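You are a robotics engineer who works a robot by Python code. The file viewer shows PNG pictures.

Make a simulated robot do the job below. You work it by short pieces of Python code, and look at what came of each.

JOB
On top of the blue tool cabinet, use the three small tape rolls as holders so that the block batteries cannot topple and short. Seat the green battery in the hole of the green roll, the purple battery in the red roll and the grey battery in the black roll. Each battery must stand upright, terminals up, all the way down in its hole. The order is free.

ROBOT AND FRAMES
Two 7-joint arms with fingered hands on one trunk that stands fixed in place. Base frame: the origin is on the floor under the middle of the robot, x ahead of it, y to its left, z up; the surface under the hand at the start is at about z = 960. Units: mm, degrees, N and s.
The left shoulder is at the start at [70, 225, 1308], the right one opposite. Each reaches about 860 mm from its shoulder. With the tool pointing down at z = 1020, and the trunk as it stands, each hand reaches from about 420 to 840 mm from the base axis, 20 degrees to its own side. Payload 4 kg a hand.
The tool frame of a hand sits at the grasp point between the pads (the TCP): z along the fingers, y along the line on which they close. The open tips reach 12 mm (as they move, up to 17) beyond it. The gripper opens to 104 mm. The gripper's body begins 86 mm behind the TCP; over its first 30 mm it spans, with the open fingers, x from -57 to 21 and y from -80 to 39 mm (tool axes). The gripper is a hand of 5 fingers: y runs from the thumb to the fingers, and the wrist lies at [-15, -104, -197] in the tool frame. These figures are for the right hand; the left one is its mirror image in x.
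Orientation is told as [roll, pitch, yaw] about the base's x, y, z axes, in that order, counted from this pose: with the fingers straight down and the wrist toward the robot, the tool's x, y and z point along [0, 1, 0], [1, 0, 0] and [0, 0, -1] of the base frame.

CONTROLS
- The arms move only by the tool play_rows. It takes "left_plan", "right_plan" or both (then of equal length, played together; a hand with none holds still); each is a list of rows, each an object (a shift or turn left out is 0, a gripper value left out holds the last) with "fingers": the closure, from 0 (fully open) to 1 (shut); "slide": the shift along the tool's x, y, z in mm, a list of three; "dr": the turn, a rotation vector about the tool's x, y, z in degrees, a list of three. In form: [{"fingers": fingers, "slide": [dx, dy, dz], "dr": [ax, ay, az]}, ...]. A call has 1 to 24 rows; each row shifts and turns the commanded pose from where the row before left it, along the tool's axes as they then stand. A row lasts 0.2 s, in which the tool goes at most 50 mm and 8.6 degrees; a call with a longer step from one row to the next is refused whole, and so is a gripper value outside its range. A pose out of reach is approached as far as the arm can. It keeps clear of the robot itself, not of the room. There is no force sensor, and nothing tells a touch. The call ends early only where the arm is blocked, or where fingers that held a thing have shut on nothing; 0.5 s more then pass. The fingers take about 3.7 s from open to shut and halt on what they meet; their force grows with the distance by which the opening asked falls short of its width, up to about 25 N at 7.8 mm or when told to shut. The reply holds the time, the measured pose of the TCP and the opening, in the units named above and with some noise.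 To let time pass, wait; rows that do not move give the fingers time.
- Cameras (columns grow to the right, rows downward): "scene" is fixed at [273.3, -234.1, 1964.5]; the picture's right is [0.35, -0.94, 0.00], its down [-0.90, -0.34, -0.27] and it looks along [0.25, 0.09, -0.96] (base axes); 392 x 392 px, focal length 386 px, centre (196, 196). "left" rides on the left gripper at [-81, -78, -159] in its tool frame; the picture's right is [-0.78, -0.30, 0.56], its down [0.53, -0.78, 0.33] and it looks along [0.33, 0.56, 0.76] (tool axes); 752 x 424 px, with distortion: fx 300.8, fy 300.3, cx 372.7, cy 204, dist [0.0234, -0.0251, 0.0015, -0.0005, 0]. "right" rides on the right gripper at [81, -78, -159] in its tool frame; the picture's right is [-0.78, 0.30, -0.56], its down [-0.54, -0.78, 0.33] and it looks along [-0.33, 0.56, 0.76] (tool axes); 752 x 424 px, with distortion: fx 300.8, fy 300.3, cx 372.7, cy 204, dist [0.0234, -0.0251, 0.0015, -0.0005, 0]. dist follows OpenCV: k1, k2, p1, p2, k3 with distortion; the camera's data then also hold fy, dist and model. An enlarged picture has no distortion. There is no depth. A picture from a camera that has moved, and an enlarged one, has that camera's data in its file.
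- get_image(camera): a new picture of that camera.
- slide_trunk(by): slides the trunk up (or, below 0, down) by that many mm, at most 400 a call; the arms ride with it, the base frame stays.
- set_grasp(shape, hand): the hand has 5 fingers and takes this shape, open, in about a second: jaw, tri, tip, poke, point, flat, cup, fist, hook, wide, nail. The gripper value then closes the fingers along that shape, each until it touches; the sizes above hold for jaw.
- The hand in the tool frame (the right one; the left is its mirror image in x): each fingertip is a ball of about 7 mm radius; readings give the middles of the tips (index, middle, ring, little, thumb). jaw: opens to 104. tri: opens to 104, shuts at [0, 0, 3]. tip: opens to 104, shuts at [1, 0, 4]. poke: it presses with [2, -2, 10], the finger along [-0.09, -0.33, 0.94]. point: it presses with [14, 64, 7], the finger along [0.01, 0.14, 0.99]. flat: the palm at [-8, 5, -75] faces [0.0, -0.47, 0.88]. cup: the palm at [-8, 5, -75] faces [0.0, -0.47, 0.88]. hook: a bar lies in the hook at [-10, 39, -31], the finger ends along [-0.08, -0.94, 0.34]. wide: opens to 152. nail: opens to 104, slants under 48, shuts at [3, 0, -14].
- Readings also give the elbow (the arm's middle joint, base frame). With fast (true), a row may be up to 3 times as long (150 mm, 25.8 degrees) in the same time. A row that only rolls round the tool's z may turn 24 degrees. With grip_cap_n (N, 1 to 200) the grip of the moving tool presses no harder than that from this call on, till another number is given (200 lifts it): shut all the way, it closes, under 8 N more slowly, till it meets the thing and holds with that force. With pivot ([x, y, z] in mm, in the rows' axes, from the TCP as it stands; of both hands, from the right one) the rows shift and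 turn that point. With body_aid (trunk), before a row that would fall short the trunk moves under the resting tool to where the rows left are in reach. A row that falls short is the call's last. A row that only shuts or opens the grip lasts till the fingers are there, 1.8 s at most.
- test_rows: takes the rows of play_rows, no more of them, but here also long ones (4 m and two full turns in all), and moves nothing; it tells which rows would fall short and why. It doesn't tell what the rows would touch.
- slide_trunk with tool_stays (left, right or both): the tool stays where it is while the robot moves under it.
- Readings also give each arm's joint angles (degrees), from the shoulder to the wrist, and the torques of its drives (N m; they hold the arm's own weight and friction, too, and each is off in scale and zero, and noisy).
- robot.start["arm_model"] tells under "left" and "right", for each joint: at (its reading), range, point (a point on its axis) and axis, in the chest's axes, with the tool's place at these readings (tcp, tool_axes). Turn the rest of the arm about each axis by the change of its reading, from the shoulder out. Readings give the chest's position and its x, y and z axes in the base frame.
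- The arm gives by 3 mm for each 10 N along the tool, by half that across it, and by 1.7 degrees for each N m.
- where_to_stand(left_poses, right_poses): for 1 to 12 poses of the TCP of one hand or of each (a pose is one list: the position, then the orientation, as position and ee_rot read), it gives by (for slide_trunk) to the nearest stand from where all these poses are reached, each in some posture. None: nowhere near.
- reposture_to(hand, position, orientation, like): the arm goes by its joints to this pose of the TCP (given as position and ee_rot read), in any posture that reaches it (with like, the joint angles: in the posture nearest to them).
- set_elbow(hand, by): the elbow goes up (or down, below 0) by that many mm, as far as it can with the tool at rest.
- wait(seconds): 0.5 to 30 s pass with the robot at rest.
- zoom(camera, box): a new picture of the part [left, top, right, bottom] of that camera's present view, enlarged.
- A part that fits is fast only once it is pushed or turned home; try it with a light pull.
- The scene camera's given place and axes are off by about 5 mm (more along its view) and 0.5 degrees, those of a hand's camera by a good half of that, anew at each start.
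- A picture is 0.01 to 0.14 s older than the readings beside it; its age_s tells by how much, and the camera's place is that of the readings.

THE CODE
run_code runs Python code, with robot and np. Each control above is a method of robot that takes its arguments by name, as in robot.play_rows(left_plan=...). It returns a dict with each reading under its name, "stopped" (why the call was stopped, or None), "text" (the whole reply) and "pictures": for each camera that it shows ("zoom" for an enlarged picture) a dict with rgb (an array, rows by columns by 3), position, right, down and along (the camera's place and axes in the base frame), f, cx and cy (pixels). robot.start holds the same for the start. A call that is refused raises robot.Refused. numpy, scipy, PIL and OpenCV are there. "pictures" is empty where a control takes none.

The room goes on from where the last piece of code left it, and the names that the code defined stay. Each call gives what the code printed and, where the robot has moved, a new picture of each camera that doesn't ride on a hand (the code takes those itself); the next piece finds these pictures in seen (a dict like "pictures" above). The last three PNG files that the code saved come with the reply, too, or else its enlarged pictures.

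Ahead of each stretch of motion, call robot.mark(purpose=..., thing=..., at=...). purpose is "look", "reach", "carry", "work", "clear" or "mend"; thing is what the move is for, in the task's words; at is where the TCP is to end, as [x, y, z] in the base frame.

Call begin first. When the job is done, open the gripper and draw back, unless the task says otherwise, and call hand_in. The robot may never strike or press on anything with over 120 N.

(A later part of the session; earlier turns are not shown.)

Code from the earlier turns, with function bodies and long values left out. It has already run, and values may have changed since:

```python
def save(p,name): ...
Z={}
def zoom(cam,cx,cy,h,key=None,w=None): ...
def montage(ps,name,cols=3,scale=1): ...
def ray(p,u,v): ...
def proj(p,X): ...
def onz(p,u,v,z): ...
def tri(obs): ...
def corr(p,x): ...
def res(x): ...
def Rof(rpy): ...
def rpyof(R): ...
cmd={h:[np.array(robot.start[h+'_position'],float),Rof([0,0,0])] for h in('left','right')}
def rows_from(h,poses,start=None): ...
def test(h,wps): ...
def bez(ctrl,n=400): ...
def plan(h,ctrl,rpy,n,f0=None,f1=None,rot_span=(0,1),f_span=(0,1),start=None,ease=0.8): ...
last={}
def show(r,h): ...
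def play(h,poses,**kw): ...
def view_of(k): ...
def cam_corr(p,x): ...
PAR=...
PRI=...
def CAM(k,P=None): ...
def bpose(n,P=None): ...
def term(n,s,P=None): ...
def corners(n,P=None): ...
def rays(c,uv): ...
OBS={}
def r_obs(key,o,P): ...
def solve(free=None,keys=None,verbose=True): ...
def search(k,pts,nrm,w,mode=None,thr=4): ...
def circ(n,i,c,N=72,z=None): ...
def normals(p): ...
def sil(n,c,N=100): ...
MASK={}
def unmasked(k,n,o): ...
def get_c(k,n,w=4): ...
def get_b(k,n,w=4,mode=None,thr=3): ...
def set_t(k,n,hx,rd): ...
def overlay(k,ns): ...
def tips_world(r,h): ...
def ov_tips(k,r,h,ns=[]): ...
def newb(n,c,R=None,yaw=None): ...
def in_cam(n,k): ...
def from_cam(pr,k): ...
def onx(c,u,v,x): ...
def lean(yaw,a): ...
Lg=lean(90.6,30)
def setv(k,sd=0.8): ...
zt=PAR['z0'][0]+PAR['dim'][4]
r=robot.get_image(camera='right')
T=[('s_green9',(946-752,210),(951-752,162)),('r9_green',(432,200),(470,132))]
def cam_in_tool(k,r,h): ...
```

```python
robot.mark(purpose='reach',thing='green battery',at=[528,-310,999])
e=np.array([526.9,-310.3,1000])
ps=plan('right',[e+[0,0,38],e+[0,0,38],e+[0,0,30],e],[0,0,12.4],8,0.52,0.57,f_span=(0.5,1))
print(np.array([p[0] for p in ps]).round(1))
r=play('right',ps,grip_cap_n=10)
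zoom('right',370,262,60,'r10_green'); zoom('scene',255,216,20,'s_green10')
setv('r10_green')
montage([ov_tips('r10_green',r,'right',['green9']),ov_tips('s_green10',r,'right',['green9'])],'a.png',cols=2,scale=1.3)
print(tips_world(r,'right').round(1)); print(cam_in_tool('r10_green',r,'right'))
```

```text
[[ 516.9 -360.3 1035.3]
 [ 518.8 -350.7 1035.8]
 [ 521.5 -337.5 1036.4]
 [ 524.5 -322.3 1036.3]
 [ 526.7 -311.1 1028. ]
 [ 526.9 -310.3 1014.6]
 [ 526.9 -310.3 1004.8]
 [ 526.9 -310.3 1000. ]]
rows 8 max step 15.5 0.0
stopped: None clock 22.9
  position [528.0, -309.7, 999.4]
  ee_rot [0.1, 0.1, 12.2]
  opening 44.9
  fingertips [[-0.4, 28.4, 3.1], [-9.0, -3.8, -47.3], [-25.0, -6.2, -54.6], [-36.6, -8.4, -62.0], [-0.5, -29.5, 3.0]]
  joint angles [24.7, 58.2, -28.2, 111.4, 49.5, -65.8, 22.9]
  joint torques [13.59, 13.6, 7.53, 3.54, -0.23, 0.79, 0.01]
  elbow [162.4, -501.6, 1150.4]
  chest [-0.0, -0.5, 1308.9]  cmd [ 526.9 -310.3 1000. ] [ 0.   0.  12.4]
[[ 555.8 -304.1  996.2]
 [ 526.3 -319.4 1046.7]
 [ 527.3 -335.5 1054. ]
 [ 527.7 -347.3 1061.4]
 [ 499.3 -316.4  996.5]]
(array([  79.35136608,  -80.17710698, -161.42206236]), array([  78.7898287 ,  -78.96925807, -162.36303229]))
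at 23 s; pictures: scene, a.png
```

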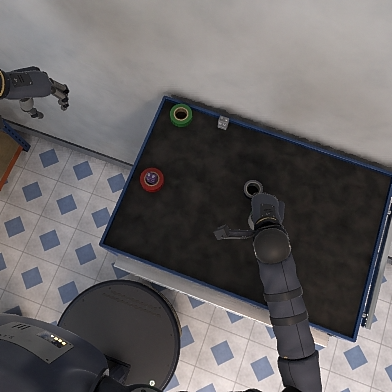

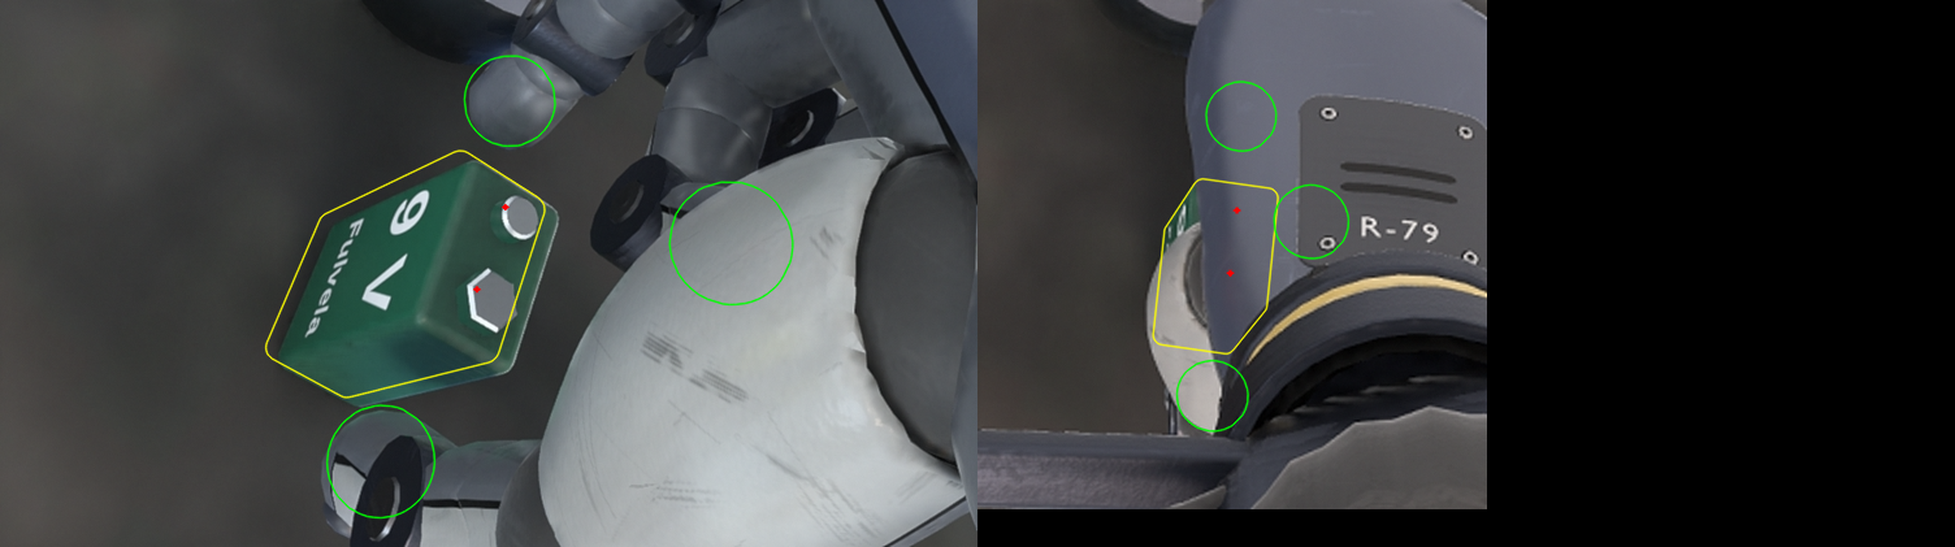

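```python
setv('r10_green',2.0)
set_t('r10_green','green9',(492/1.3,299/1.3),(520/1.3,217/1.3))
MASK['r10_green']=[[(245,350),(260,315),(300,308),(345,335),(345,421),(245,421)]]
solve(['v_r10'],[k for k in OBS if k[1]=='r10_green'],verbose=False)
for w in(5,3):
    get_b('r10_green','green9',w,None,2); solve(['v_r10'],[k for k in OBS if k[1]=='r10_green'],verbose=w==3)
print(cam_in_tool('r10_green',last['right'],'right'))
montage([ov_tips('r10_green',last['right'],'right',['green9'])],'a.png',cols=1,scale=1.8)
```

```text
cost 2.0
  v_r10 [-2.05 -1.14  1.27  0.01 -0.01  0.01] +- [0.28 0.29 0.53 0.08 0.08 0.08]
(array([  79.35136608,  -80.17710698, -161.42206236]), array([  80.56829512,  -77.99035113, -160.63068637]))
at 23 s; pictures: a.png
```

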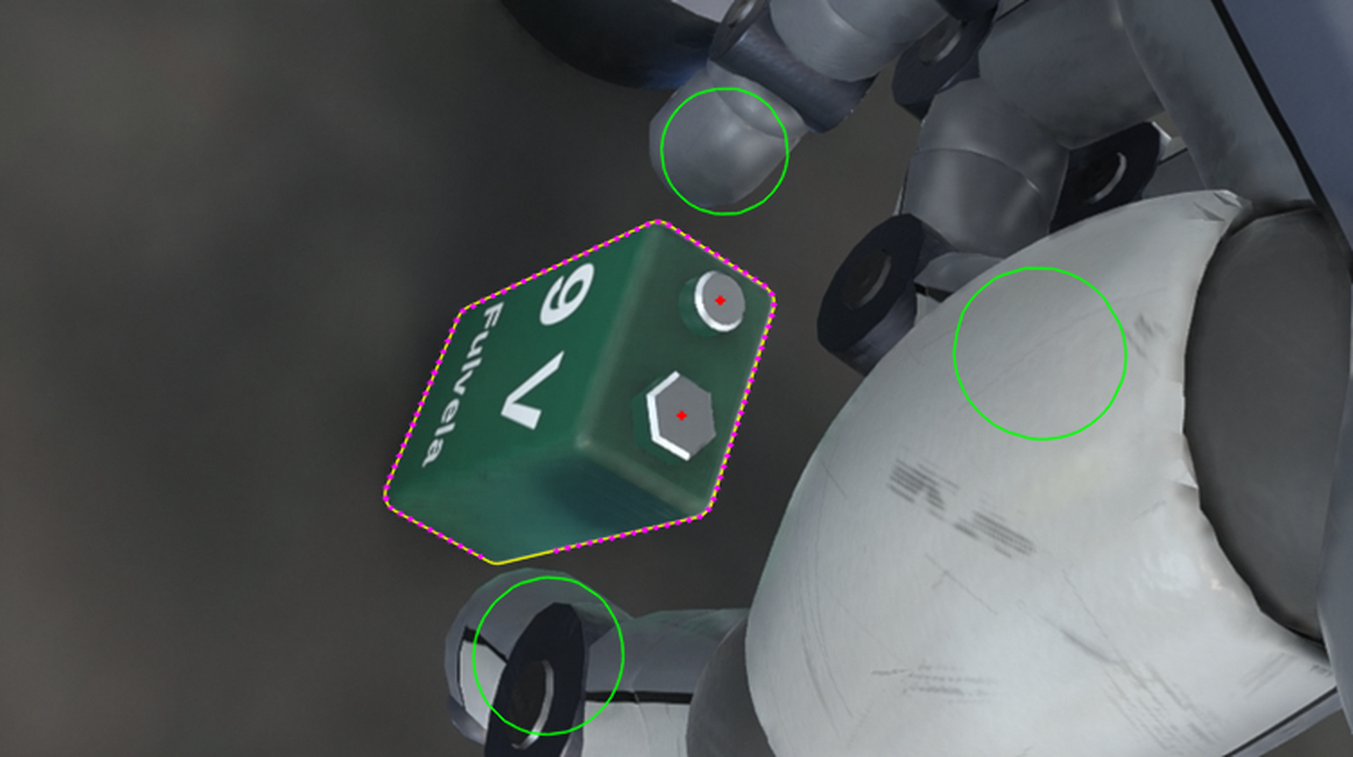

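```python
p,Rr=cmd['right']
r=play('right',[(p,Rr,1.0)],grip_cap_n=10)
MOUNT={}
def pin(k,r,h):
    # start a view from the TCP reading and the mount found earlier
    setv(k,1.0); v='v_'+view_of(k); PAR[v]=np.zeros(6)
    want=np.array(r[h+'_position'])+Rof(r[h+'_ee_rot'])@MOUNT[h]; p=Z[k]; A=np.stack([p['right'],p['down'],p['along']],1)
    PAR[v][:3]=A.T@(want-CAM(k)['position']); PRI[v]=(PAR[v].copy(),np.array([.7,.7,.7,.08,.08,.08]))
MOUNT['right']=np.array([80.7,-77.6,-160.6])
zoom('right',370,262,60,'r11_green'); pin('r11_green',r,'right')
montage([ov_tips('r11_green',r,'right',['green9'])],'a.png',cols=1,scale=1.8)
print(tips_world(r,'right').round(1)); print(cam_in_tool('r11_green',r,'right'))
```

```text
rows 1 max step 0.0 0.0
stopped: None clock 24.8
  position [527.9, -310.0, 999.6]
  ee_rot [0.1, 0.1, 12.2]
  opening 23.2
  fingertips [[1.0, 17.9, 4.0], [-9.0, -2.9, -53.1], [-24.9, -6.7, -61.0], [-36.1, -7.0, -67.3], [-0.4, -17.8, 3.0]]
  joint angles [24.7, 58.3, -28.2, 111.4, 49.5, -65.8, 22.9]
  joint torques [14.46, 12.64, 7.47, 3.43, -0.13, 0.87, -0.02]
  elbow [162.4, -501.6, 1150.4]
  chest [-0.1, -0.5, 1308.9]  cmd [ 526.9 -310.3 1000. ] [ 0.   0.  12.4]
[[ 545.2 -305.2  995.6]
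 [ 527.1 -319.5 1052.7]
 [ 526.7 -335.8 1060.6]
 [ 528.8 -346.9 1066.8]
 [ 510.6 -314.1  996.6]]
(array([  79.52554241,  -80.03692611, -161.32200272]), array([  80.70002961,  -77.59996842, -160.60001098]))
at 25 s; pictures: scene, a.png
```

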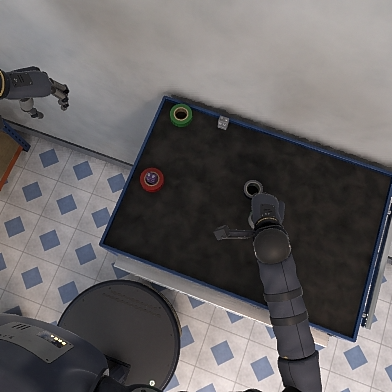

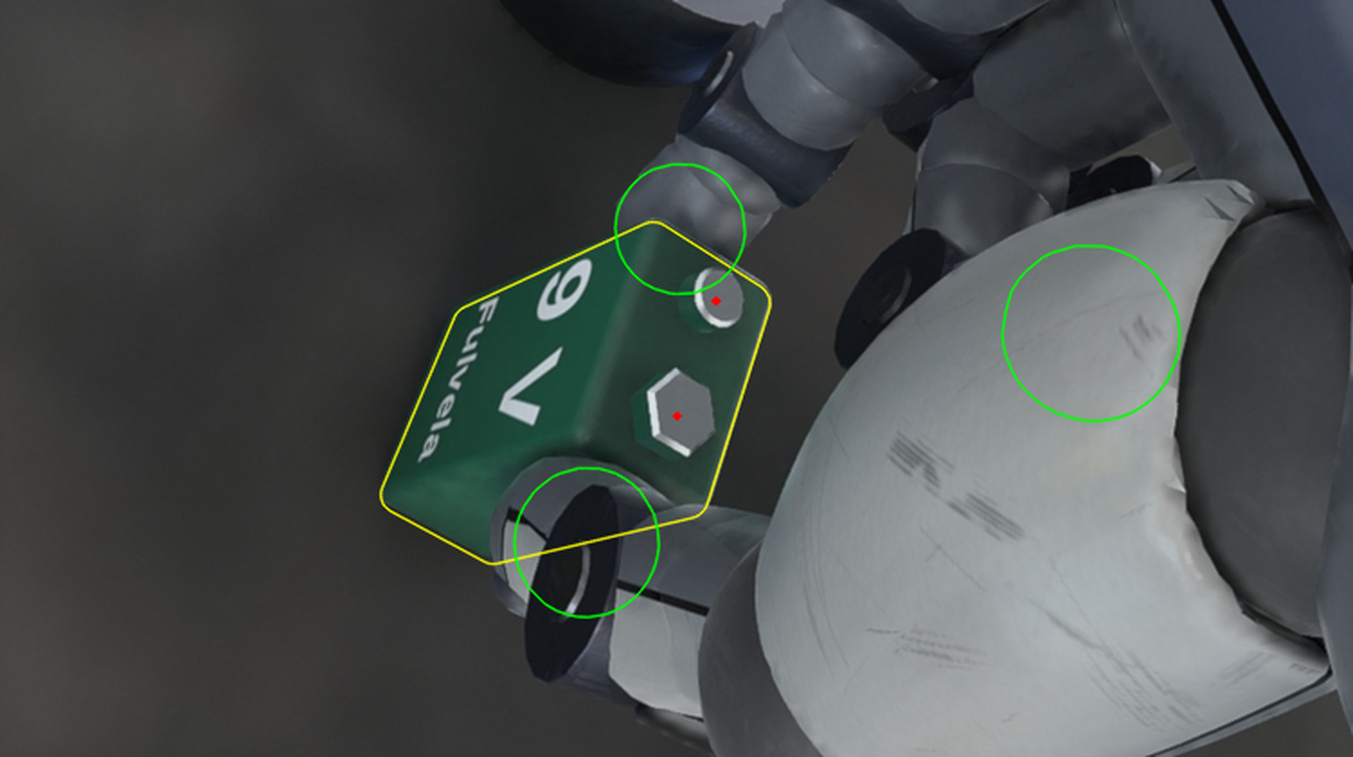

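```python
held=in_cam('green9','r11_green')
robot.mark(purpose='carry',thing='green battery',at=[737,-29,999])
s=cmd['right'][0]; e=s+np.r_[PAR['groll'][:2]-PAR['green9'][:2],30]; print(e)
ps=plan('right',[s+[0,0,90],e+[0,0,40],e],None,15); print(np.array([p[0] for p in ps]).round(0))
r=play('right',ps)
zoom('right',352,262,65,'r12_g'); pin('r12_g',r,'right'); zoom('left',425,70,36,'l12_g'); setv('l12_g'); zoom('scene',181,113,22,'s_g12')
newb('green12',*from_cam(held,'r12_g')); print(PAR['green12'])
montage([overlay(k,['green12','groll']) for k in['r12_g','l12_g','s_g12']],'a.png',cols=2)
```

```text
[ 736.6515327   -29.03384913 1030.        ]
[[ 528. -309. 1008.]
 [ 532. -304. 1022.]
 [ 541. -291. 1035.]
 [ 556. -272. 1046.]
 [ 574. -248. 1054.]
 [ 594. -220. 1060.]
 [ 616. -191. 1063.]
 [ 638. -161. 1064.]
 [ 660. -132. 1063.]
 [ 680. -104. 1060.]
 [ 699.  -80. 1056.]
 [ 714.  -59. 1051.]
 [ 727.  -43. 1045.]
 [ 734.  -32. 1037.]
 [ 737.  -29. 1030.]]
rows 15 max step 37.2 0.0
stopped: None clock 28.3
  position [735.5, -29.6, 1029.1]
  ee_rot [0.0, 0.2, 12.2]
  opening 23.4
  fingertips [[1.0, 18.1, 2.8], [-8.9, -2.3, -59.7], [-24.9, -4.2, -66.1], [-37.0, -6.5, -71.3], [-0.4, -17.8, 3.0]]
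  joint angles [64.8, 2.4, -47.4, 50.7, 30.1, -67.0, 22.8]
  joint torques [27.66, -1.23, 4.35, 5.12, -0.24, 1.01, 0.01]
  elbow [371.7, -222.3, 1177.0]
  chest [0.1, -0.4, 1308.9]  cmd [ 736.7  -29.  1030. ] [ 0.   0.  12.4]
[ 735.16222078  -29.22657438  989.78779166   -0.03114091    0.10710851 -167.81941795]
at 28 s; pictures: scene, a.png
```

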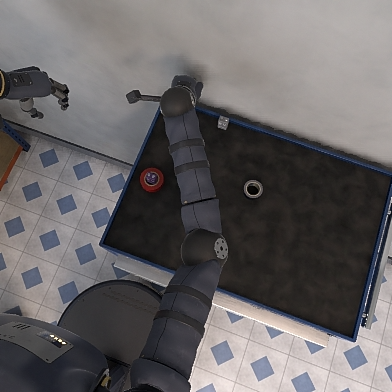

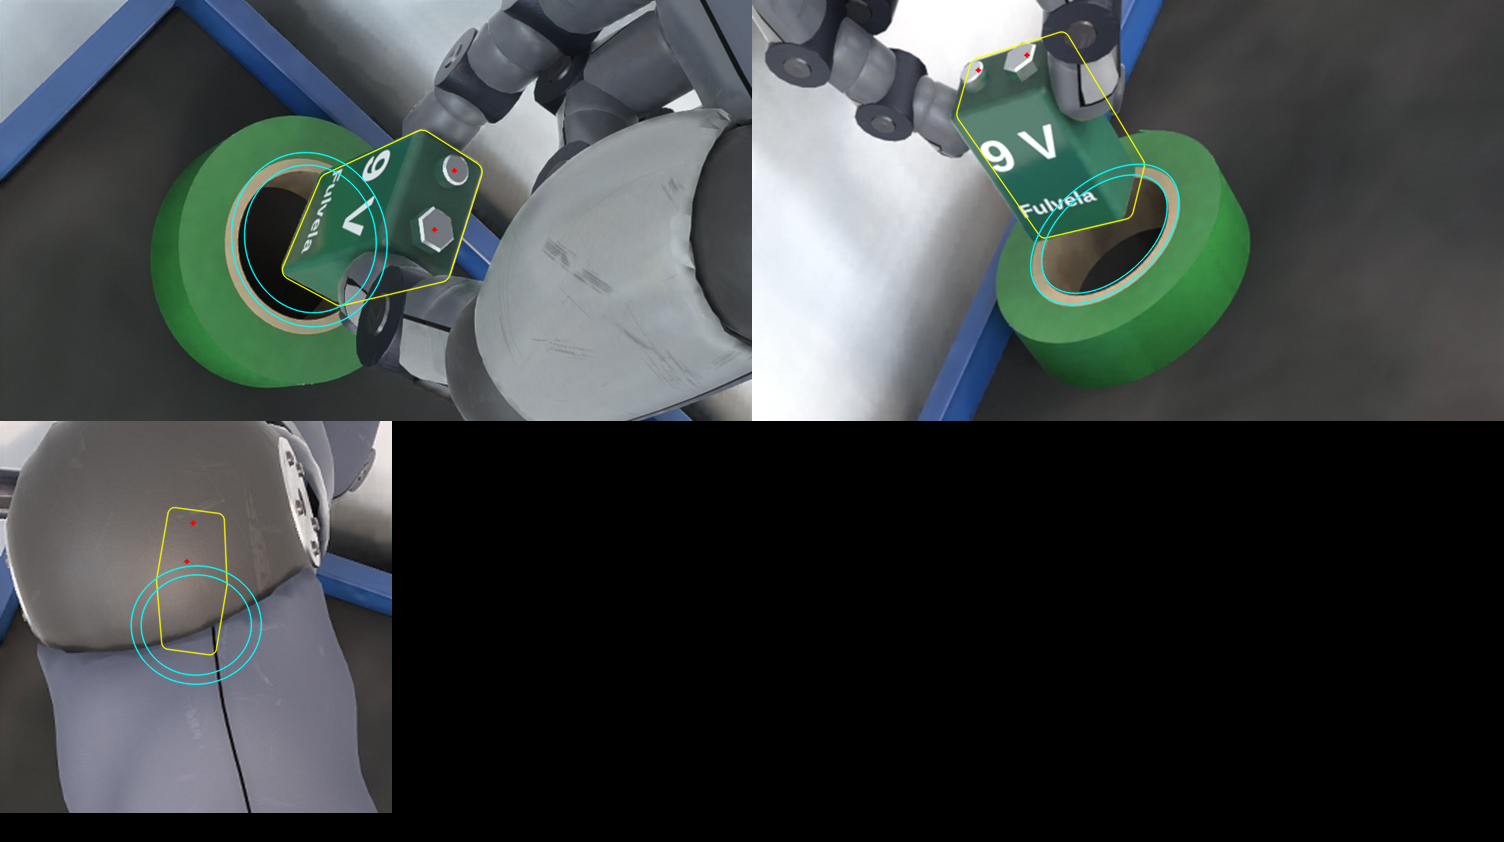

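```python
PRI['v_r12']=(PRI['v_r12'][0],np.array([1.5,1.5,1.5,.1,.1,.1]))
MASK['r12_g']=[[(337,305),(342,270),(365,250),(400,252),(440,272),(470,280),(470,421),(360,421),(355,335)]]
MASK[('r12_g','groll')]=[[(278,272),(320,172),(420,125),(490,170),(450,285),(340,310)]]
MASK['l12_g']=[[(290,0),(380,0),(375,110),(345,125),(310,115)]]
MASK[('l12_g','groll')]=[[(200,115),(320,30),(390,160),(378,222),(285,243)]]
set_t('r12_g','green12',(436,229),(456,169)); set_t('l12_g','green12',(1020-752,56),(972-752,70))
OBS[('c','r12_g','groll',4)]=np.array([[225,243],[298,158],[305,334]],float)
KS=lambda *ks:[k for k in OBS if k[1] in ks]
get_c('l12_g','groll',4)
solve(['green12','v_r12','v_l12'],KS('r12_g','l12_g'),verbose=False)
for w in(5,3,3):
    for k in['r12_g','l12_g']: get_b(k,'green12',w,None,2); get_c(k,'groll',w)
    solve(['green12','v_r12','v_l12'],KS('r12_g','l12_g'),verbose=w==3)
print(PAR['groll']); print(held[0],in_cam('green12','r12_g')[0])
solve(verbose=False); print(PAR['green12'].round(2),PAR['groll'].round(2),PAR['z0'],PAR['grey'].round(2),PAR['kroll'].round(2))
print(cam_in_tool('r12_g',last['right'],'right'))
montage([overlay(k,['green12','groll']) for k in['r12_g','l12_g']],'a.png',cols=2)
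```

```text
cost 13.4
  green12 [ 737.59  -28.71  989.95    1.18    0.05 -167.42] +- [0.2  0.15 0.28 0.24 0.3  0.55]
  v_r12 [ 1.04  0.35 -0.11  0.04  0.01  0.02] +- [0.39 0.37 0.49 0.09 0.1  0.1 ]
  v_l12 [-0.29 -0.03 -0.54  0.03  0.   -0.03] +- [0.51 0.52 0.62 0.06 0.06 0.07]
cost 13.3
  green12 [ 737.6   -28.72  989.93    1.18    0.05 -167.43] +- [0.19 0.15 0.28 0.24 0.3  0.55]
  v_r12 [ 1.05  0.35 -0.11  0.04  0.01  0.02] +- [0.39 0.37 0.49 0.09 0.1  0.1 ]
  v_l12 [-0.29 -0.04 -0.53  0.03  0.   -0.03] +- [0.51 0.52 0.62 0.06 0.06 0.07]
[737.50823064 -28.53276895 979.51056603  17.27431319  20.39086149]
[-25.61764836  49.39574235 222.07044213] [-26.10173555  48.79612194 222.52417434]
[ 737.41  -29.    989.96    1.18    0.06 -167.36] [737.33 -28.83 979.53  17.27  20.39] [960.47833859] [ 751.49 -148.7    90.65] [ 598.46 -285.63  985.45   17.37   19.49]
(array([  81.60553215,  -77.03969443, -159.63205381]), array([  79.67139675,  -76.16576915, -161.0628822 ]))
at 28 s; pictures: a.png
```

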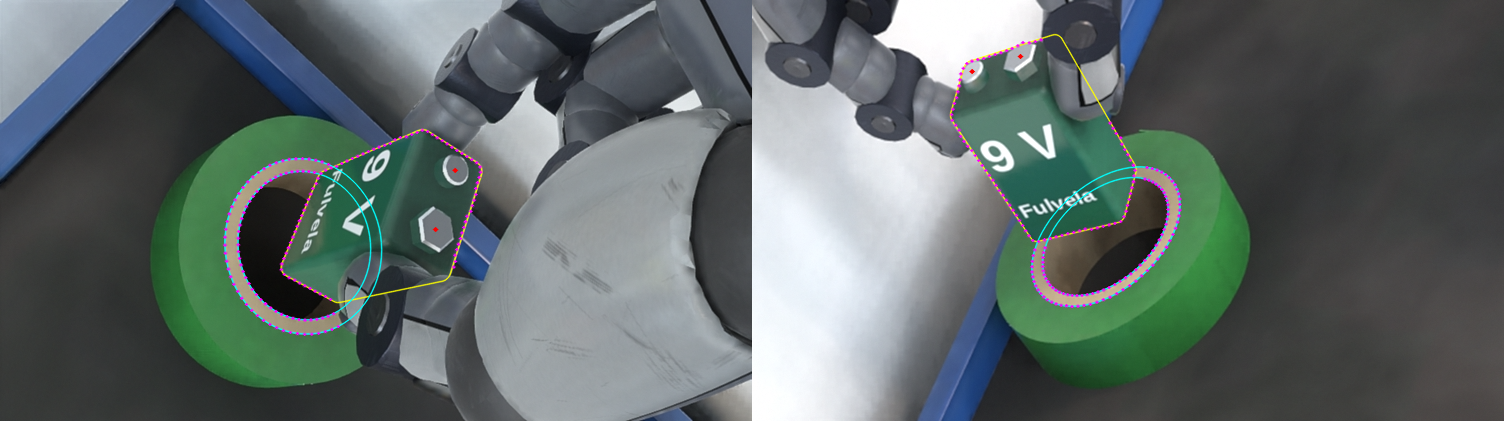

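```python
held=in_cam('green12','r12_g'); MOUNT['right']=cam_in_tool('r12_g',last['right'],'right')[1]
s=cmd['right'][0]; Rr=cmd['right'][1]; d=np.array([-0.1,0.2,0])
r=play('right',[(s+d*k+[0,0,-z],Rr,None) for k,z in[(0.8,2.5),(1,7),(1,12),(1,18),(1,24),(1,28),(1,30)]])
zoom('right',352,262,65,'r13_g'); pin('r13_g',r,'right'); zoom('left',425,70,36,'l12_g13')
newb('green13',*from_cam(held,'r13_g')); print(PAR['green13'])
montage([overlay(k,['green13','groll']) for k in['r13_g','l12_g13']],'a.png',cols=2)
```

```text
rows 7 max step 6.0 0.0
stopped: None clock 29.9
  position [735.3, -29.0, 999.1]
  ee_rot [0.0, 0.1, 12.2]
  opening 22.7
  fingertips [[-0.3, 18.8, 3.8], [-8.9, -2.3, -59.7], [-25.1, -3.9, -65.2], [-37.0, -6.5, -71.3], [0.6, -16.8, 3.1]]
  joint angles [62.8, 1.7, -47.8, 48.4, 29.0, -63.3, 22.7]
  joint torques [26.89, -2.42, 3.83, 4.86, -0.23, 0.87, -0.03]
  elbow [370.7, -220.1, 1170.6]
  chest [-0.0, -0.3, 1308.9]  cmd [ 736.6  -28.8 1000. ] [ 0.   0.  12.4]
[ 737.43627153  -28.37931472  960.03937985    1.1803822    -0.0678462  -167.3060873 ]
at 30 s; pictures: scene, a.png
```

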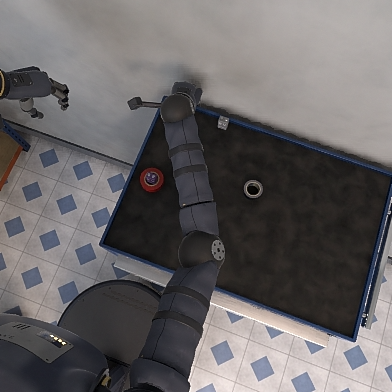

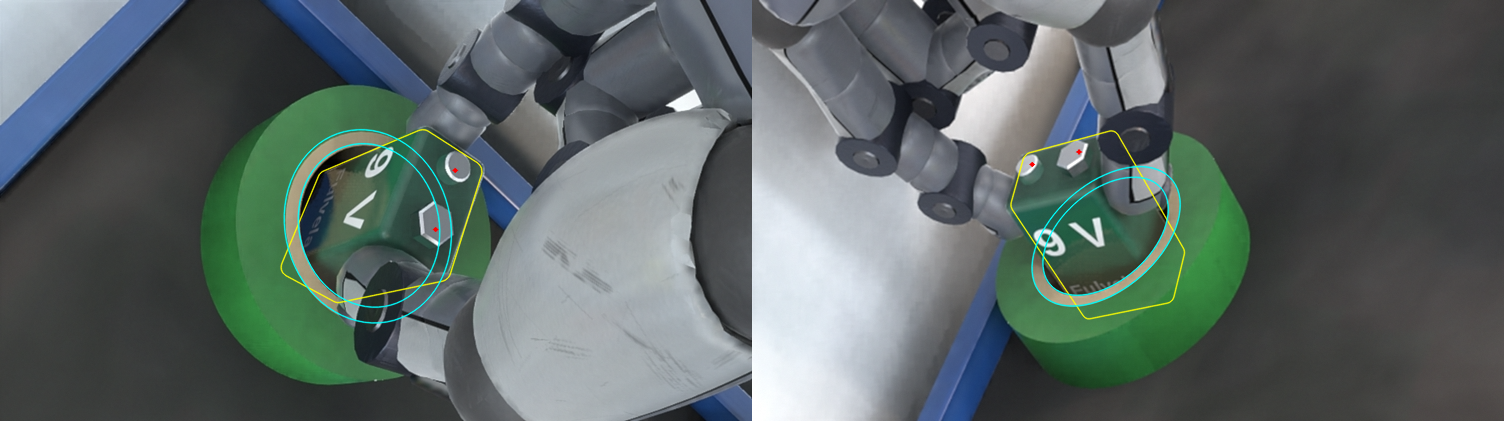

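```python
HP=np.array([[10,50,-25],[-10,50,-25],[9,45,-3],[-9,45,-3],[24,41,-80],[-18,41,-80],[-35,41,-80],[-58,39,-86],[-18,41,-25],[-35,38,-30],[-53,30,-35],[-58,-80,-116],[9,30,11],[-9,30,11],[10,-32,11],[-10,-32,11],[12,-45,0],[-12,-45,0]],float)
def clr(ps):
    for q in ps:
        W=q[0]+HP@q[1].T; print(np.round(q[0]),rpyof(q[1]).round(),'maxx',W[:,0].max().round(),'minz',W[:,2].min().round(),'wrist',(q[0]+q[1]@[-15,-104,-197]).round(),'cam',(q[0]+q[1]@[81,-78,-159]).round())
s=cmd['right'][0]; Rr=cmd['right'][1]
ps0=[(s,Rr,0.62),(s+[0,0,7],Rr,0.62),(s+[-1,0,22],Rr,0.62)]
e=np.array([735,-148.7,1030])
st=[ps0[-1][0],Rr]
ps1=plan('right',[st[0]+[-12,0,45],e+[-35,0,45],e],Lg,14,0.62,0.57,start=st,ease=0.45,rot_span=(0.03,0.97))
clr(ps0+ps1)
rows=rows_from('right',ps0+ps1+[(np.array([749.8,-148.7,1001.5]),Rof(Lg),None)]); print(max(np.linalg.norm(r['dr']) for r in rows)); print(robot.test_rows(right_plan=rows)['text'])
clr([(np.array([749.8,-148.7,1001.5]),Rof(Lg))])
```

```text
[ 737.  -29. 1000.] [ 0.  0. 12.] maxx 788.0 minz 989.0 wrist [ 638.  -66. 1197.] cam [ 643.   34. 1159.]
[ 737.  -29. 1007.] [ 0.  0. 12.] maxx 788.0 minz 996.0 wrist [ 638.  -66. 1204.] cam [ 643.   34. 1166.]
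[ 736.  -29. 1022.] [ 0.  0. 12.] maxx 787.0 minz 1011.0 wrist [ 637.  -66. 1219.] cam [ 642.   34. 1181.]
[ 734.  -30. 1029.] [-0. -0. 14.] maxx 785.0 minz 1017.0 wrist [ 635.  -68. 1225.] cam [ 638.   31. 1187.]
[ 731.  -33. 1036.] [-2. -1. 18.] maxx 783.0 minz 1024.0 wrist [ 630.  -75. 1231.] cam [ 626.   23. 1190.]
[ 728.  -40. 1044.] [-4. -3. 24.] maxx 781.0 minz 1031.0 wrist [ 625.  -87. 1236.] cam [ 613.   10. 1193.]
[ 725.  -50. 1050.] [-6. -4. 30.] maxx 778.0 minz 1036.0 wrist [ 621. -102. 1240.] cam [ 600.   -8. 1194.]
[ 722.  -62. 1055.] [-9. -4. 37.] maxx 773.0 minz 1040.0 wrist [ 617. -120. 1243.] cam [ 588.  -31. 1192.]
[ 719.  -75. 1058.] [-12.  -5.  44.] maxx 769.0 minz 1042.0 wrist [ 614. -140. 1244.] cam [ 577.  -56. 1189.]
[ 718.  -89. 1060.] [-15.  -5.  51.] maxx 767.0 minz 1044.0 wrist [ 614. -160. 1244.] cam [ 568.  -84. 1185.]
[ 717. -103. 1060.] [-18.  -5.  59.] maxx 764.0 minz 1044.0 wrist [ 614. -181. 1242.] cam [ 563. -113. 1179.]
[ 717. -116. 1058.] [-21.  -4.  66.] maxx 761.0 minz 1042.0 wrist [ 617. -201. 1239.] cam [ 560. -142. 1171.]
[ 718. -129. 1055.] [-24.  -3.  73.] maxx 759.0 minz 1039.0 wrist [ 622. -220. 1234.] cam [ 562. -169. 1163.]
[ 721. -139. 1049.] [-26.  -2.  79.] maxx 758.0 minz 1034.0 wrist [ 629. -234. 1228.] cam [ 566. -193. 1153.]
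[ 726. -145. 1042.] [-28.  -1.  85.] maxx 759.0 minz 1027.0 wrist [ 637. -245. 1221.] cam [ 573. -211. 1143.]
[ 731. -148. 1036.] [-30.  -0.  89.] maxx 760.0 minz 1021.0 wrist [ 645. -251. 1214.] cam [ 581. -224. 1134.]
[ 735. -149. 1030.] [-30.   0.  91.] maxx 763.0 minz 1016.0 wrist [ 650. -253. 1209.] cam [ 586. -228. 1128.]
7.879022372438715
every row is in reach
right fingertips at the last pose, as now bent (base frame): [[751.0, -129.0, 998.0], [726.0, -150.0, 1056.0], [738.0, -152.0, 1070.0], [746.0, -154.0, 1081.0], [750.0, -165.0, 998.0]]
[ 750. -149. 1002.] [-30.   0.  91.] maxx 778.0 minz 987.0 wrist [ 665. -253. 1180.] cam [ 601. -228. 1099.]
at 30 s; pictures: scene
```

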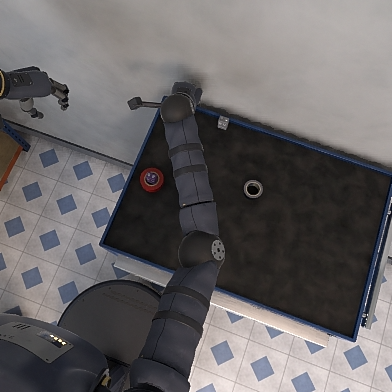

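```python
robot.mark(purpose='clear',thing='green battery',at=[736,-29,1022])
r=play('right',ps0)
if r['stopped'] is None and r['right_opening']>32:
    robot.mark(purpose='reach',thing='grey battery',at=[750,-149,1001])
    r=play('right',ps1)
q=robot.get_image(camera='right'); save(q['pictures']['right'],'right.png')
zoom('right',350,262,65,'r14_g'); pin('r14_g',r,'right'); zoom('left',425,70,36,'l12_g14'); zoom('scene',223,123,20,'s_g14'); zoom('scene',181,113,22,'s_gr14')
montage([ov_tips('r14_g',r,'right',['grey']),overlay('l12_g14',['groll']),overlay('s_g14',['grey']),overlay('s_gr14',['groll'])],'a.png',cols=2)
```

```text
rows 3 max step 15.0 0.0
stopped: None clock 31.8
  position [735.3, -28.6, 1021.3]
  ee_rot [0.1, 0.1, 12.3]
  opening 39.8
  fingertips [[0.4, 26.8, 4.1], [-6.8, -4.6, -47.2], [-24.8, -5.7, -56.7], [-36.5, -8.0, -62.4], [0.4, -27.9, 2.9]]
  joint angles [64.7, 3.0, -49.3, 50.7, 31.1, -65.8, 23.9]
  joint torques [27.85, -2.71, 4.48, 4.53, -0.11, 0.89, -0.05]
  elbow [372.0, -226.3, 1180.0]
  chest [0.6, 0.3, 1307.8]  cmd [ 735.6  -28.8 1022. ] [ 0.   0.  12.4]
rows 14 max step 14.1 7.9
stopped: None clock 35.0
  position [734.0, -147.2, 1030.2]
  ee_rot [-29.9, 0.0, 90.6]
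  opening 44.6
  fingertips [[-0.2, 28.7, 3.5], [-6.8, -4.6, -47.2], [-25.4, -7.6, -55.1], [-36.8, -8.6, -62.0], [0.2, -30.2, 3.5]]
  joint angles [62.1, 21.9, -45.0, 53.9, 79.7, -63.0, -87.8]
  joint torques [27.28, 1.85, 5.41, 4.59, 0.52, 0.84, 0.02]
  elbow [355.3, -333.2, 1173.2]
  chest [0.9, 0.4, 1307.8]  cmd [ 735.  -148.7 1030. ] [-30.    0.3  90.5]
at 35 s; pictures: scene, right.png, a.png
```

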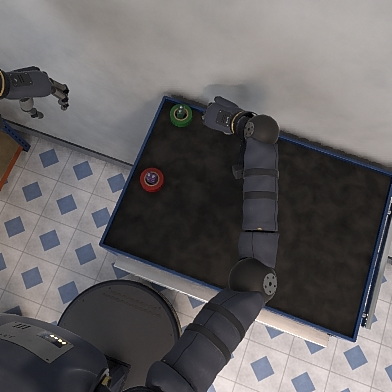

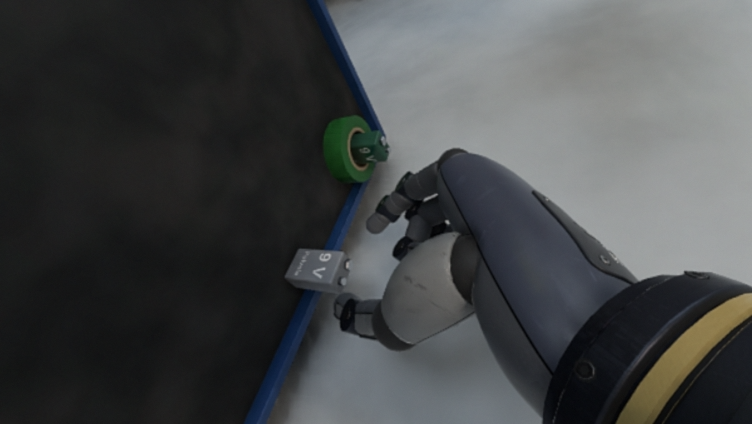

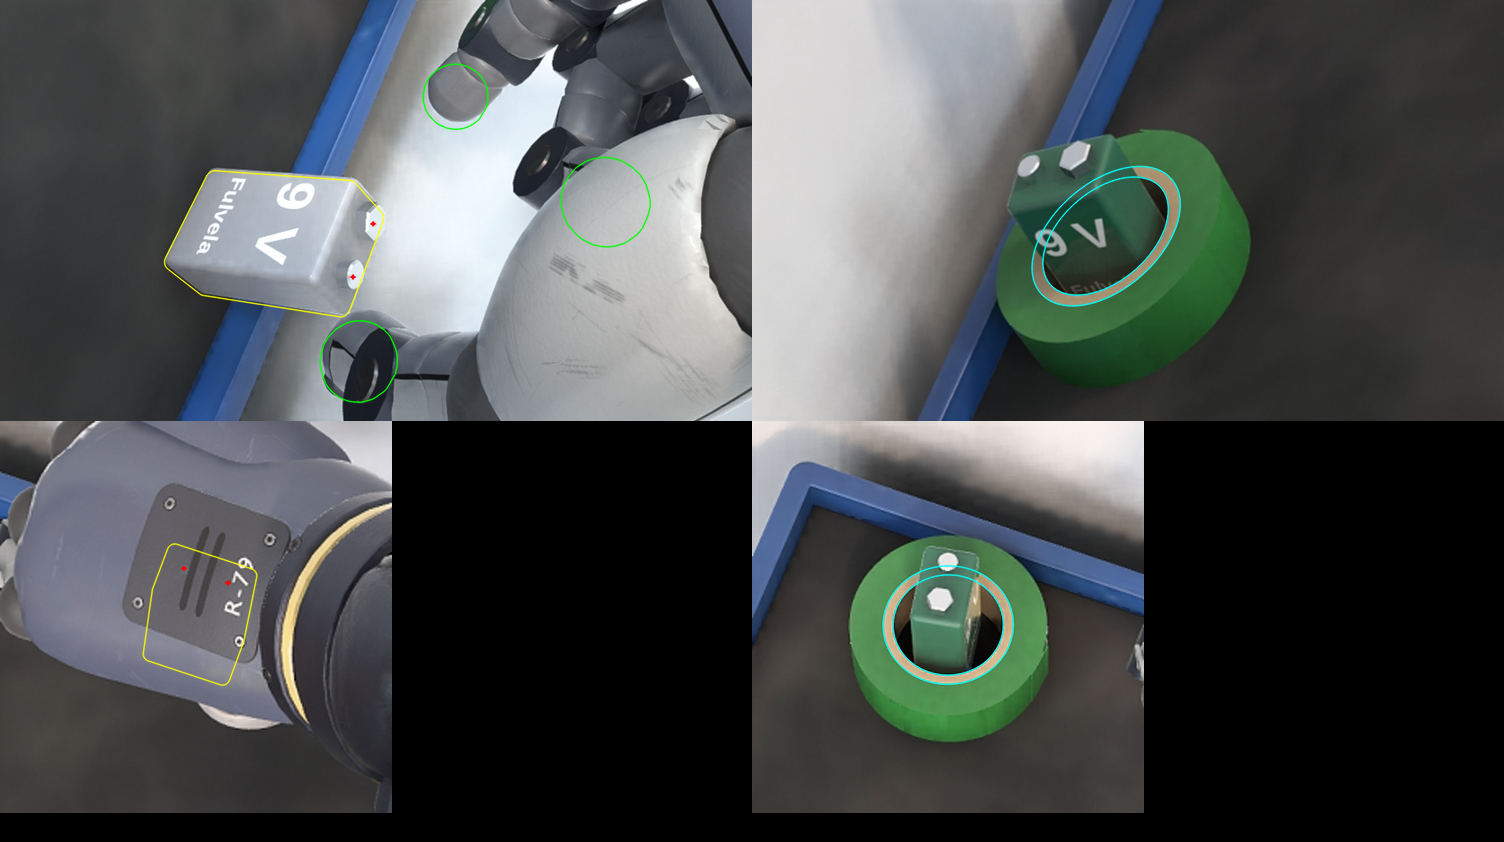

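```python
PRI['v_r14']=(PRI['v_r14'][0],np.array([1.5,1.5,1.5,.1,.1,.1]))
for w in(5,3):
    get_b('r14_g','grey',w,None,2); solve(['v_r14'],KS('r14_g'),verbose=w==3)
r=last['right']; print(cam_in_tool('r14_g',r,'right'))
MT=np.array([80.1,-78.1,-161.1])
Rr=Rof(r['right_ee_rot']); tcp=CAM('r14_g')['position']-Rr@MT; print('tcp in model',tcp.round(1))
goal=np.r_[PAR['grey'][:2],PAR['z0'][0]+37.5]-Rr@[0,0,3.4]; print(goal.round(1))
e=cmd['right'][0]+goal-tcp; print(e.round(1))
if np.linalg.norm(e-[750,-149,1001])<4:
    r=play('right',plan('right',[e+[-2,0,14],e],None,5))
    MOUNT['right']=cam_in_tool('r14_g',{'right_ee_rot':[-29.9,0,90.6],'right_position':np.array([734.0,-147.2,1030.2])},'right')[1]
    zoom('right',360,262,60,'r15_g'); pin('r15_g',r,'right'); zoom('left',445,36,36,'l12_g15')
    montage([ov_tips('r15_g',r,'right',['grey']),ov_tips('l12_g15',r,'right',['grey'])],'a.png',cols=2,scale=1.25)
```

```text
cost 2.5
  v_r14 [ 1.01  0.79 -0.49 -0.   -0.01 -0.01] +- [0.41 0.41 0.66 0.1  0.1  0.1 ]
(array([  81.22476669,  -77.13957771, -158.48432991]), array([  79.36176002,  -76.39716424, -160.02685744]))
tcp in model [ 735.2 -145.5 1029.6]
[ 749.8 -148.7 1000.9]
[ 749.6 -151.9 1001.3]
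rows 5 max step 9.4 0.0
stopped: None clock 36.3
  position [748.9, -150.8, 1000.8]
  ee_rot [-29.9, 0.0, 90.6]
  opening 44.6
  fingertips [[-0.2, 28.7, 3.5], [-6.8, -4.6, -47.2], [-25.4, -7.6, -55.1], [-36.8, -8.6, -62.0], [0.2, -30.2, 3.5]]
  joint angles [62.7, 18.1, -44.2, 43.8, 80.8, -61.2, -95.4]
  joint torques [27.85, 1.6, 4.72, 4.87, 0.63, 0.76, 0.02]
  elbow [357.4, -313.7, 1174.4]
  chest [0.8, 0.4, 1307.8]  cmd [ 749.6 -151.9 1001.3] [-30.    0.3  90.5]
at 36 s; pictures: scene, a.png
```

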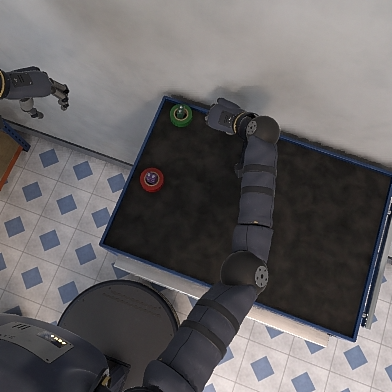

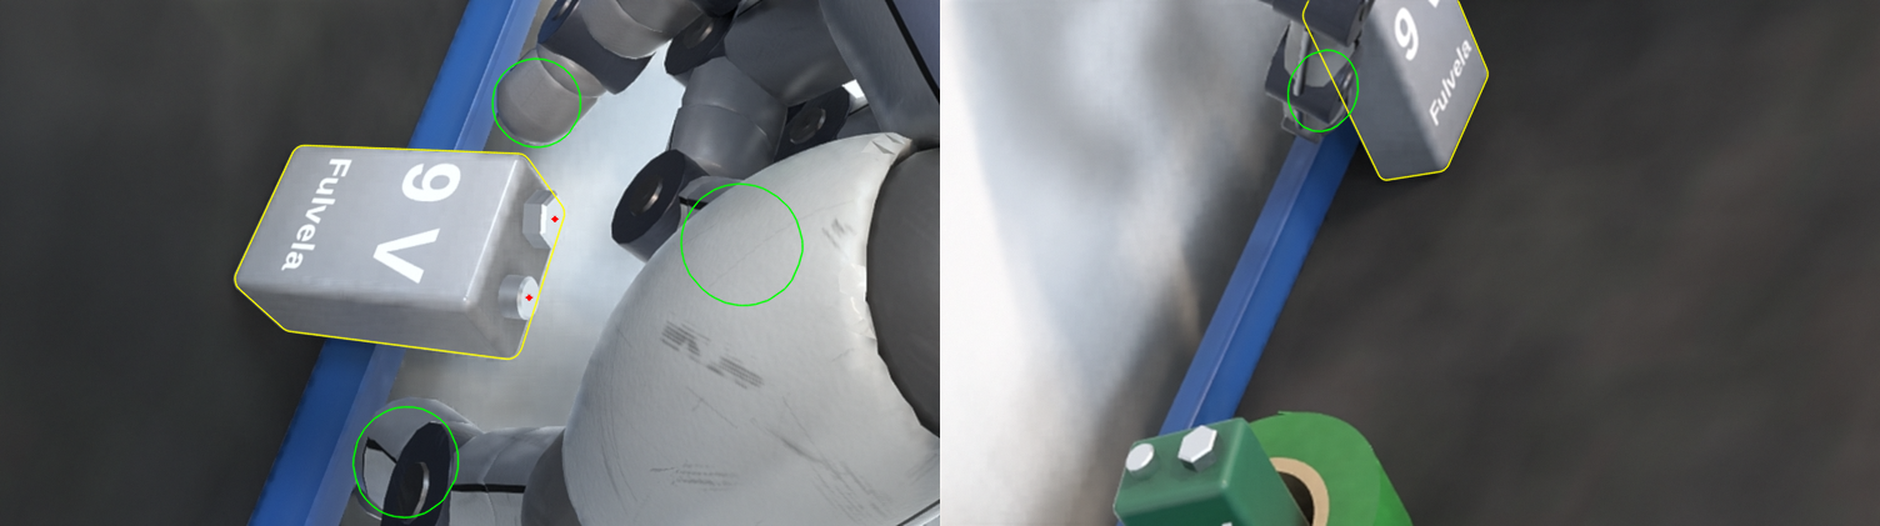

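```python
for w in(4,3):
    get_b('r15_g','grey',w,None,2); solve(['v_r15'],KS('r15_g'),verbose=False)
def rel(k,n,h,rot):
    p,R=bpose(n); return Rof(rot).T@(p+R@[0,0,h]-CAM(k)['position'])+MT
print('green before grip',rel('r10_green','green9',35.7,[.1,.1,12.2]).round(1),'green held',rel('r12_g','green12',35.7,[0,.2,12.2]).round(1))
print('grey now',rel('r15_g','grey',37.5,[-29.9,0,90.6]).round(1))
```

```text
green before grip [-0.3 -0.3  2.6] green held [-0.1 -0.   3.4]
grey now [-0.   0.4  3.1]
at 36 s; pictures: none, as the robot has not moved
```

```python
p,Rr=cmd['right']
r=play('right',[(p,Rr,1.0)],grip_cap_n=10)
zoom('right',360,262,60,'r16_g'); pin('r16_g',r,'right'); zoom('left',445,36,36,'l12_g16')
montage([ov_tips('r16_g',r,'right',['grey']),overlay('l12_g16',['grey'])],'a.png',cols=2,scale=1.25)
```

```text
rows 1 max step 0.0 0.0
stopped: None clock 38.2
  position [748.9, -150.7, 1001.0]
  ee_rot [-29.9, 0.0, 90.6]
  opening 21.5
  fingertips [[0.1, 16.5, 4.4], [-7.6, -2.5, -52.7], [-25.0, -8.2, -60.8], [-35.6, -7.5, -67.1], [0.4, -19.7, 3.3]]
  joint angles [62.7, 18.1, -44.2, 43.9, 80.8, -61.1, -95.4]
  joint torques [27.58, 1.05, 4.75, 4.22, 0.66, 0.66, -0.03]
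  elbow [357.4, -313.7, 1174.4]
  chest [0.7, 0.4, 1307.8]  cmd [ 749.6 -151.9 1001.3] [-30.    0.3  90.5]
at 38 s; pictures: scene, a.png
```

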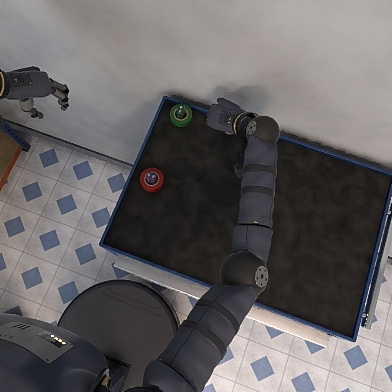

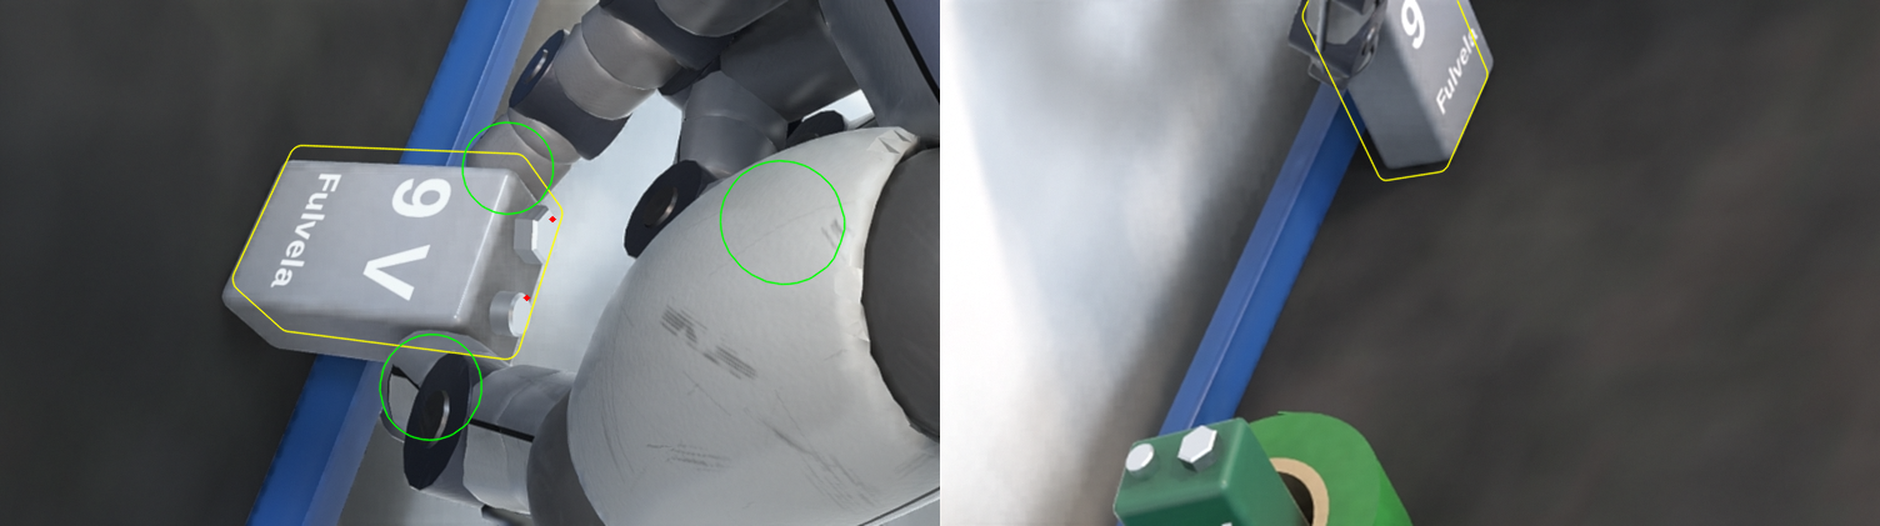

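```python
newb('grey16',[751.5,-151.6,960.5],yaw=90.6); PRI['grey16']=(PAR['grey16'].copy(),np.array([3,3,.2,5,5,8.]))
MASK['r16_g']=[[(300,290),(325,262),(375,258),(410,285),(450,290),(450,421),(300,421)]]
MASK['l12_g16']=[[(270,0),(358,0),(356,40),(325,68),(290,65)]]
for w in(6,3):
    get_b('r16_g','grey16',w,None,2); get_b('l12_g16','grey16',w,None,2); solve(['grey16'],KS('r16_g','l12_g16'),verbose=w==3)
held=in_cam('grey16','r16_g')
o16=overlay('r16_g',['grey16'])
s=cmd['right'][0]; e=s+np.r_[PAR['kroll'][:2]-PAR['grey16'][:2],35]; print(e)
assert np.linalg.norm(e-[596.6,-286,1036])<4 and np.abs(PAR['grey16'][3:5]).max()<4
robot.mark(purpose='carry',thing='grey battery',at=[597,-286,1001])
r=play('right',plan('right',[s+[0,0,70],e+[0,0,35],e],None,11))
zoom('right',320,262,70,'r17_g'); pin('r17_g',r,'right'); zoom('scene',253,187,22,'s_g17')
newb('grey17',*from_cam(held,'r17_g')); print(PAR['grey17'])
montage([overlay(k,['grey17','kroll']) for k in['r17_g','s_g17']]+[o16],'a.png',cols=2)
```

```text
cost 5.6
  grey16 [ 751.38 -151.73  960.36   -0.06   -0.51   90.68] +- [0.13 0.11 0.09 0.37 0.55 0.65]
[ 596.71040131 -285.82581843 1036.28808775]
rows 11 max step 31.1 0.0
stopped: None clock 40.9
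  position [596.2, -285.7, 1036.5]
  ee_rot [-29.9, 0.0, 90.6]
  opening 21.5
  fingertips [[1.1, 16.1, 4.3], [-7.7, -1.3, -57.7], [-24.8, -4.9, -64.2], [-36.7, -5.5, -71.0], [0.4, -19.7, 3.3]]
  joint angles [41.2, 53.3, -35.2, 90.2, 91.1, -64.0, -84.1]
  joint torques [18.07, 11.12, 7.99, 3.33, 0.68, 1.0, -0.03]
  elbow [217.7, -482.0, 1163.3]
  chest [0.9, 0.4, 1308.3]  cmd [ 596.7 -285.8 1036.3] [-30.    0.3  90.5]
[ 598.54369052 -286.66200705  995.75317605   -0.078447     -0.47111025   90.72116512]
at 41 s; pictures: scene, a.png
```

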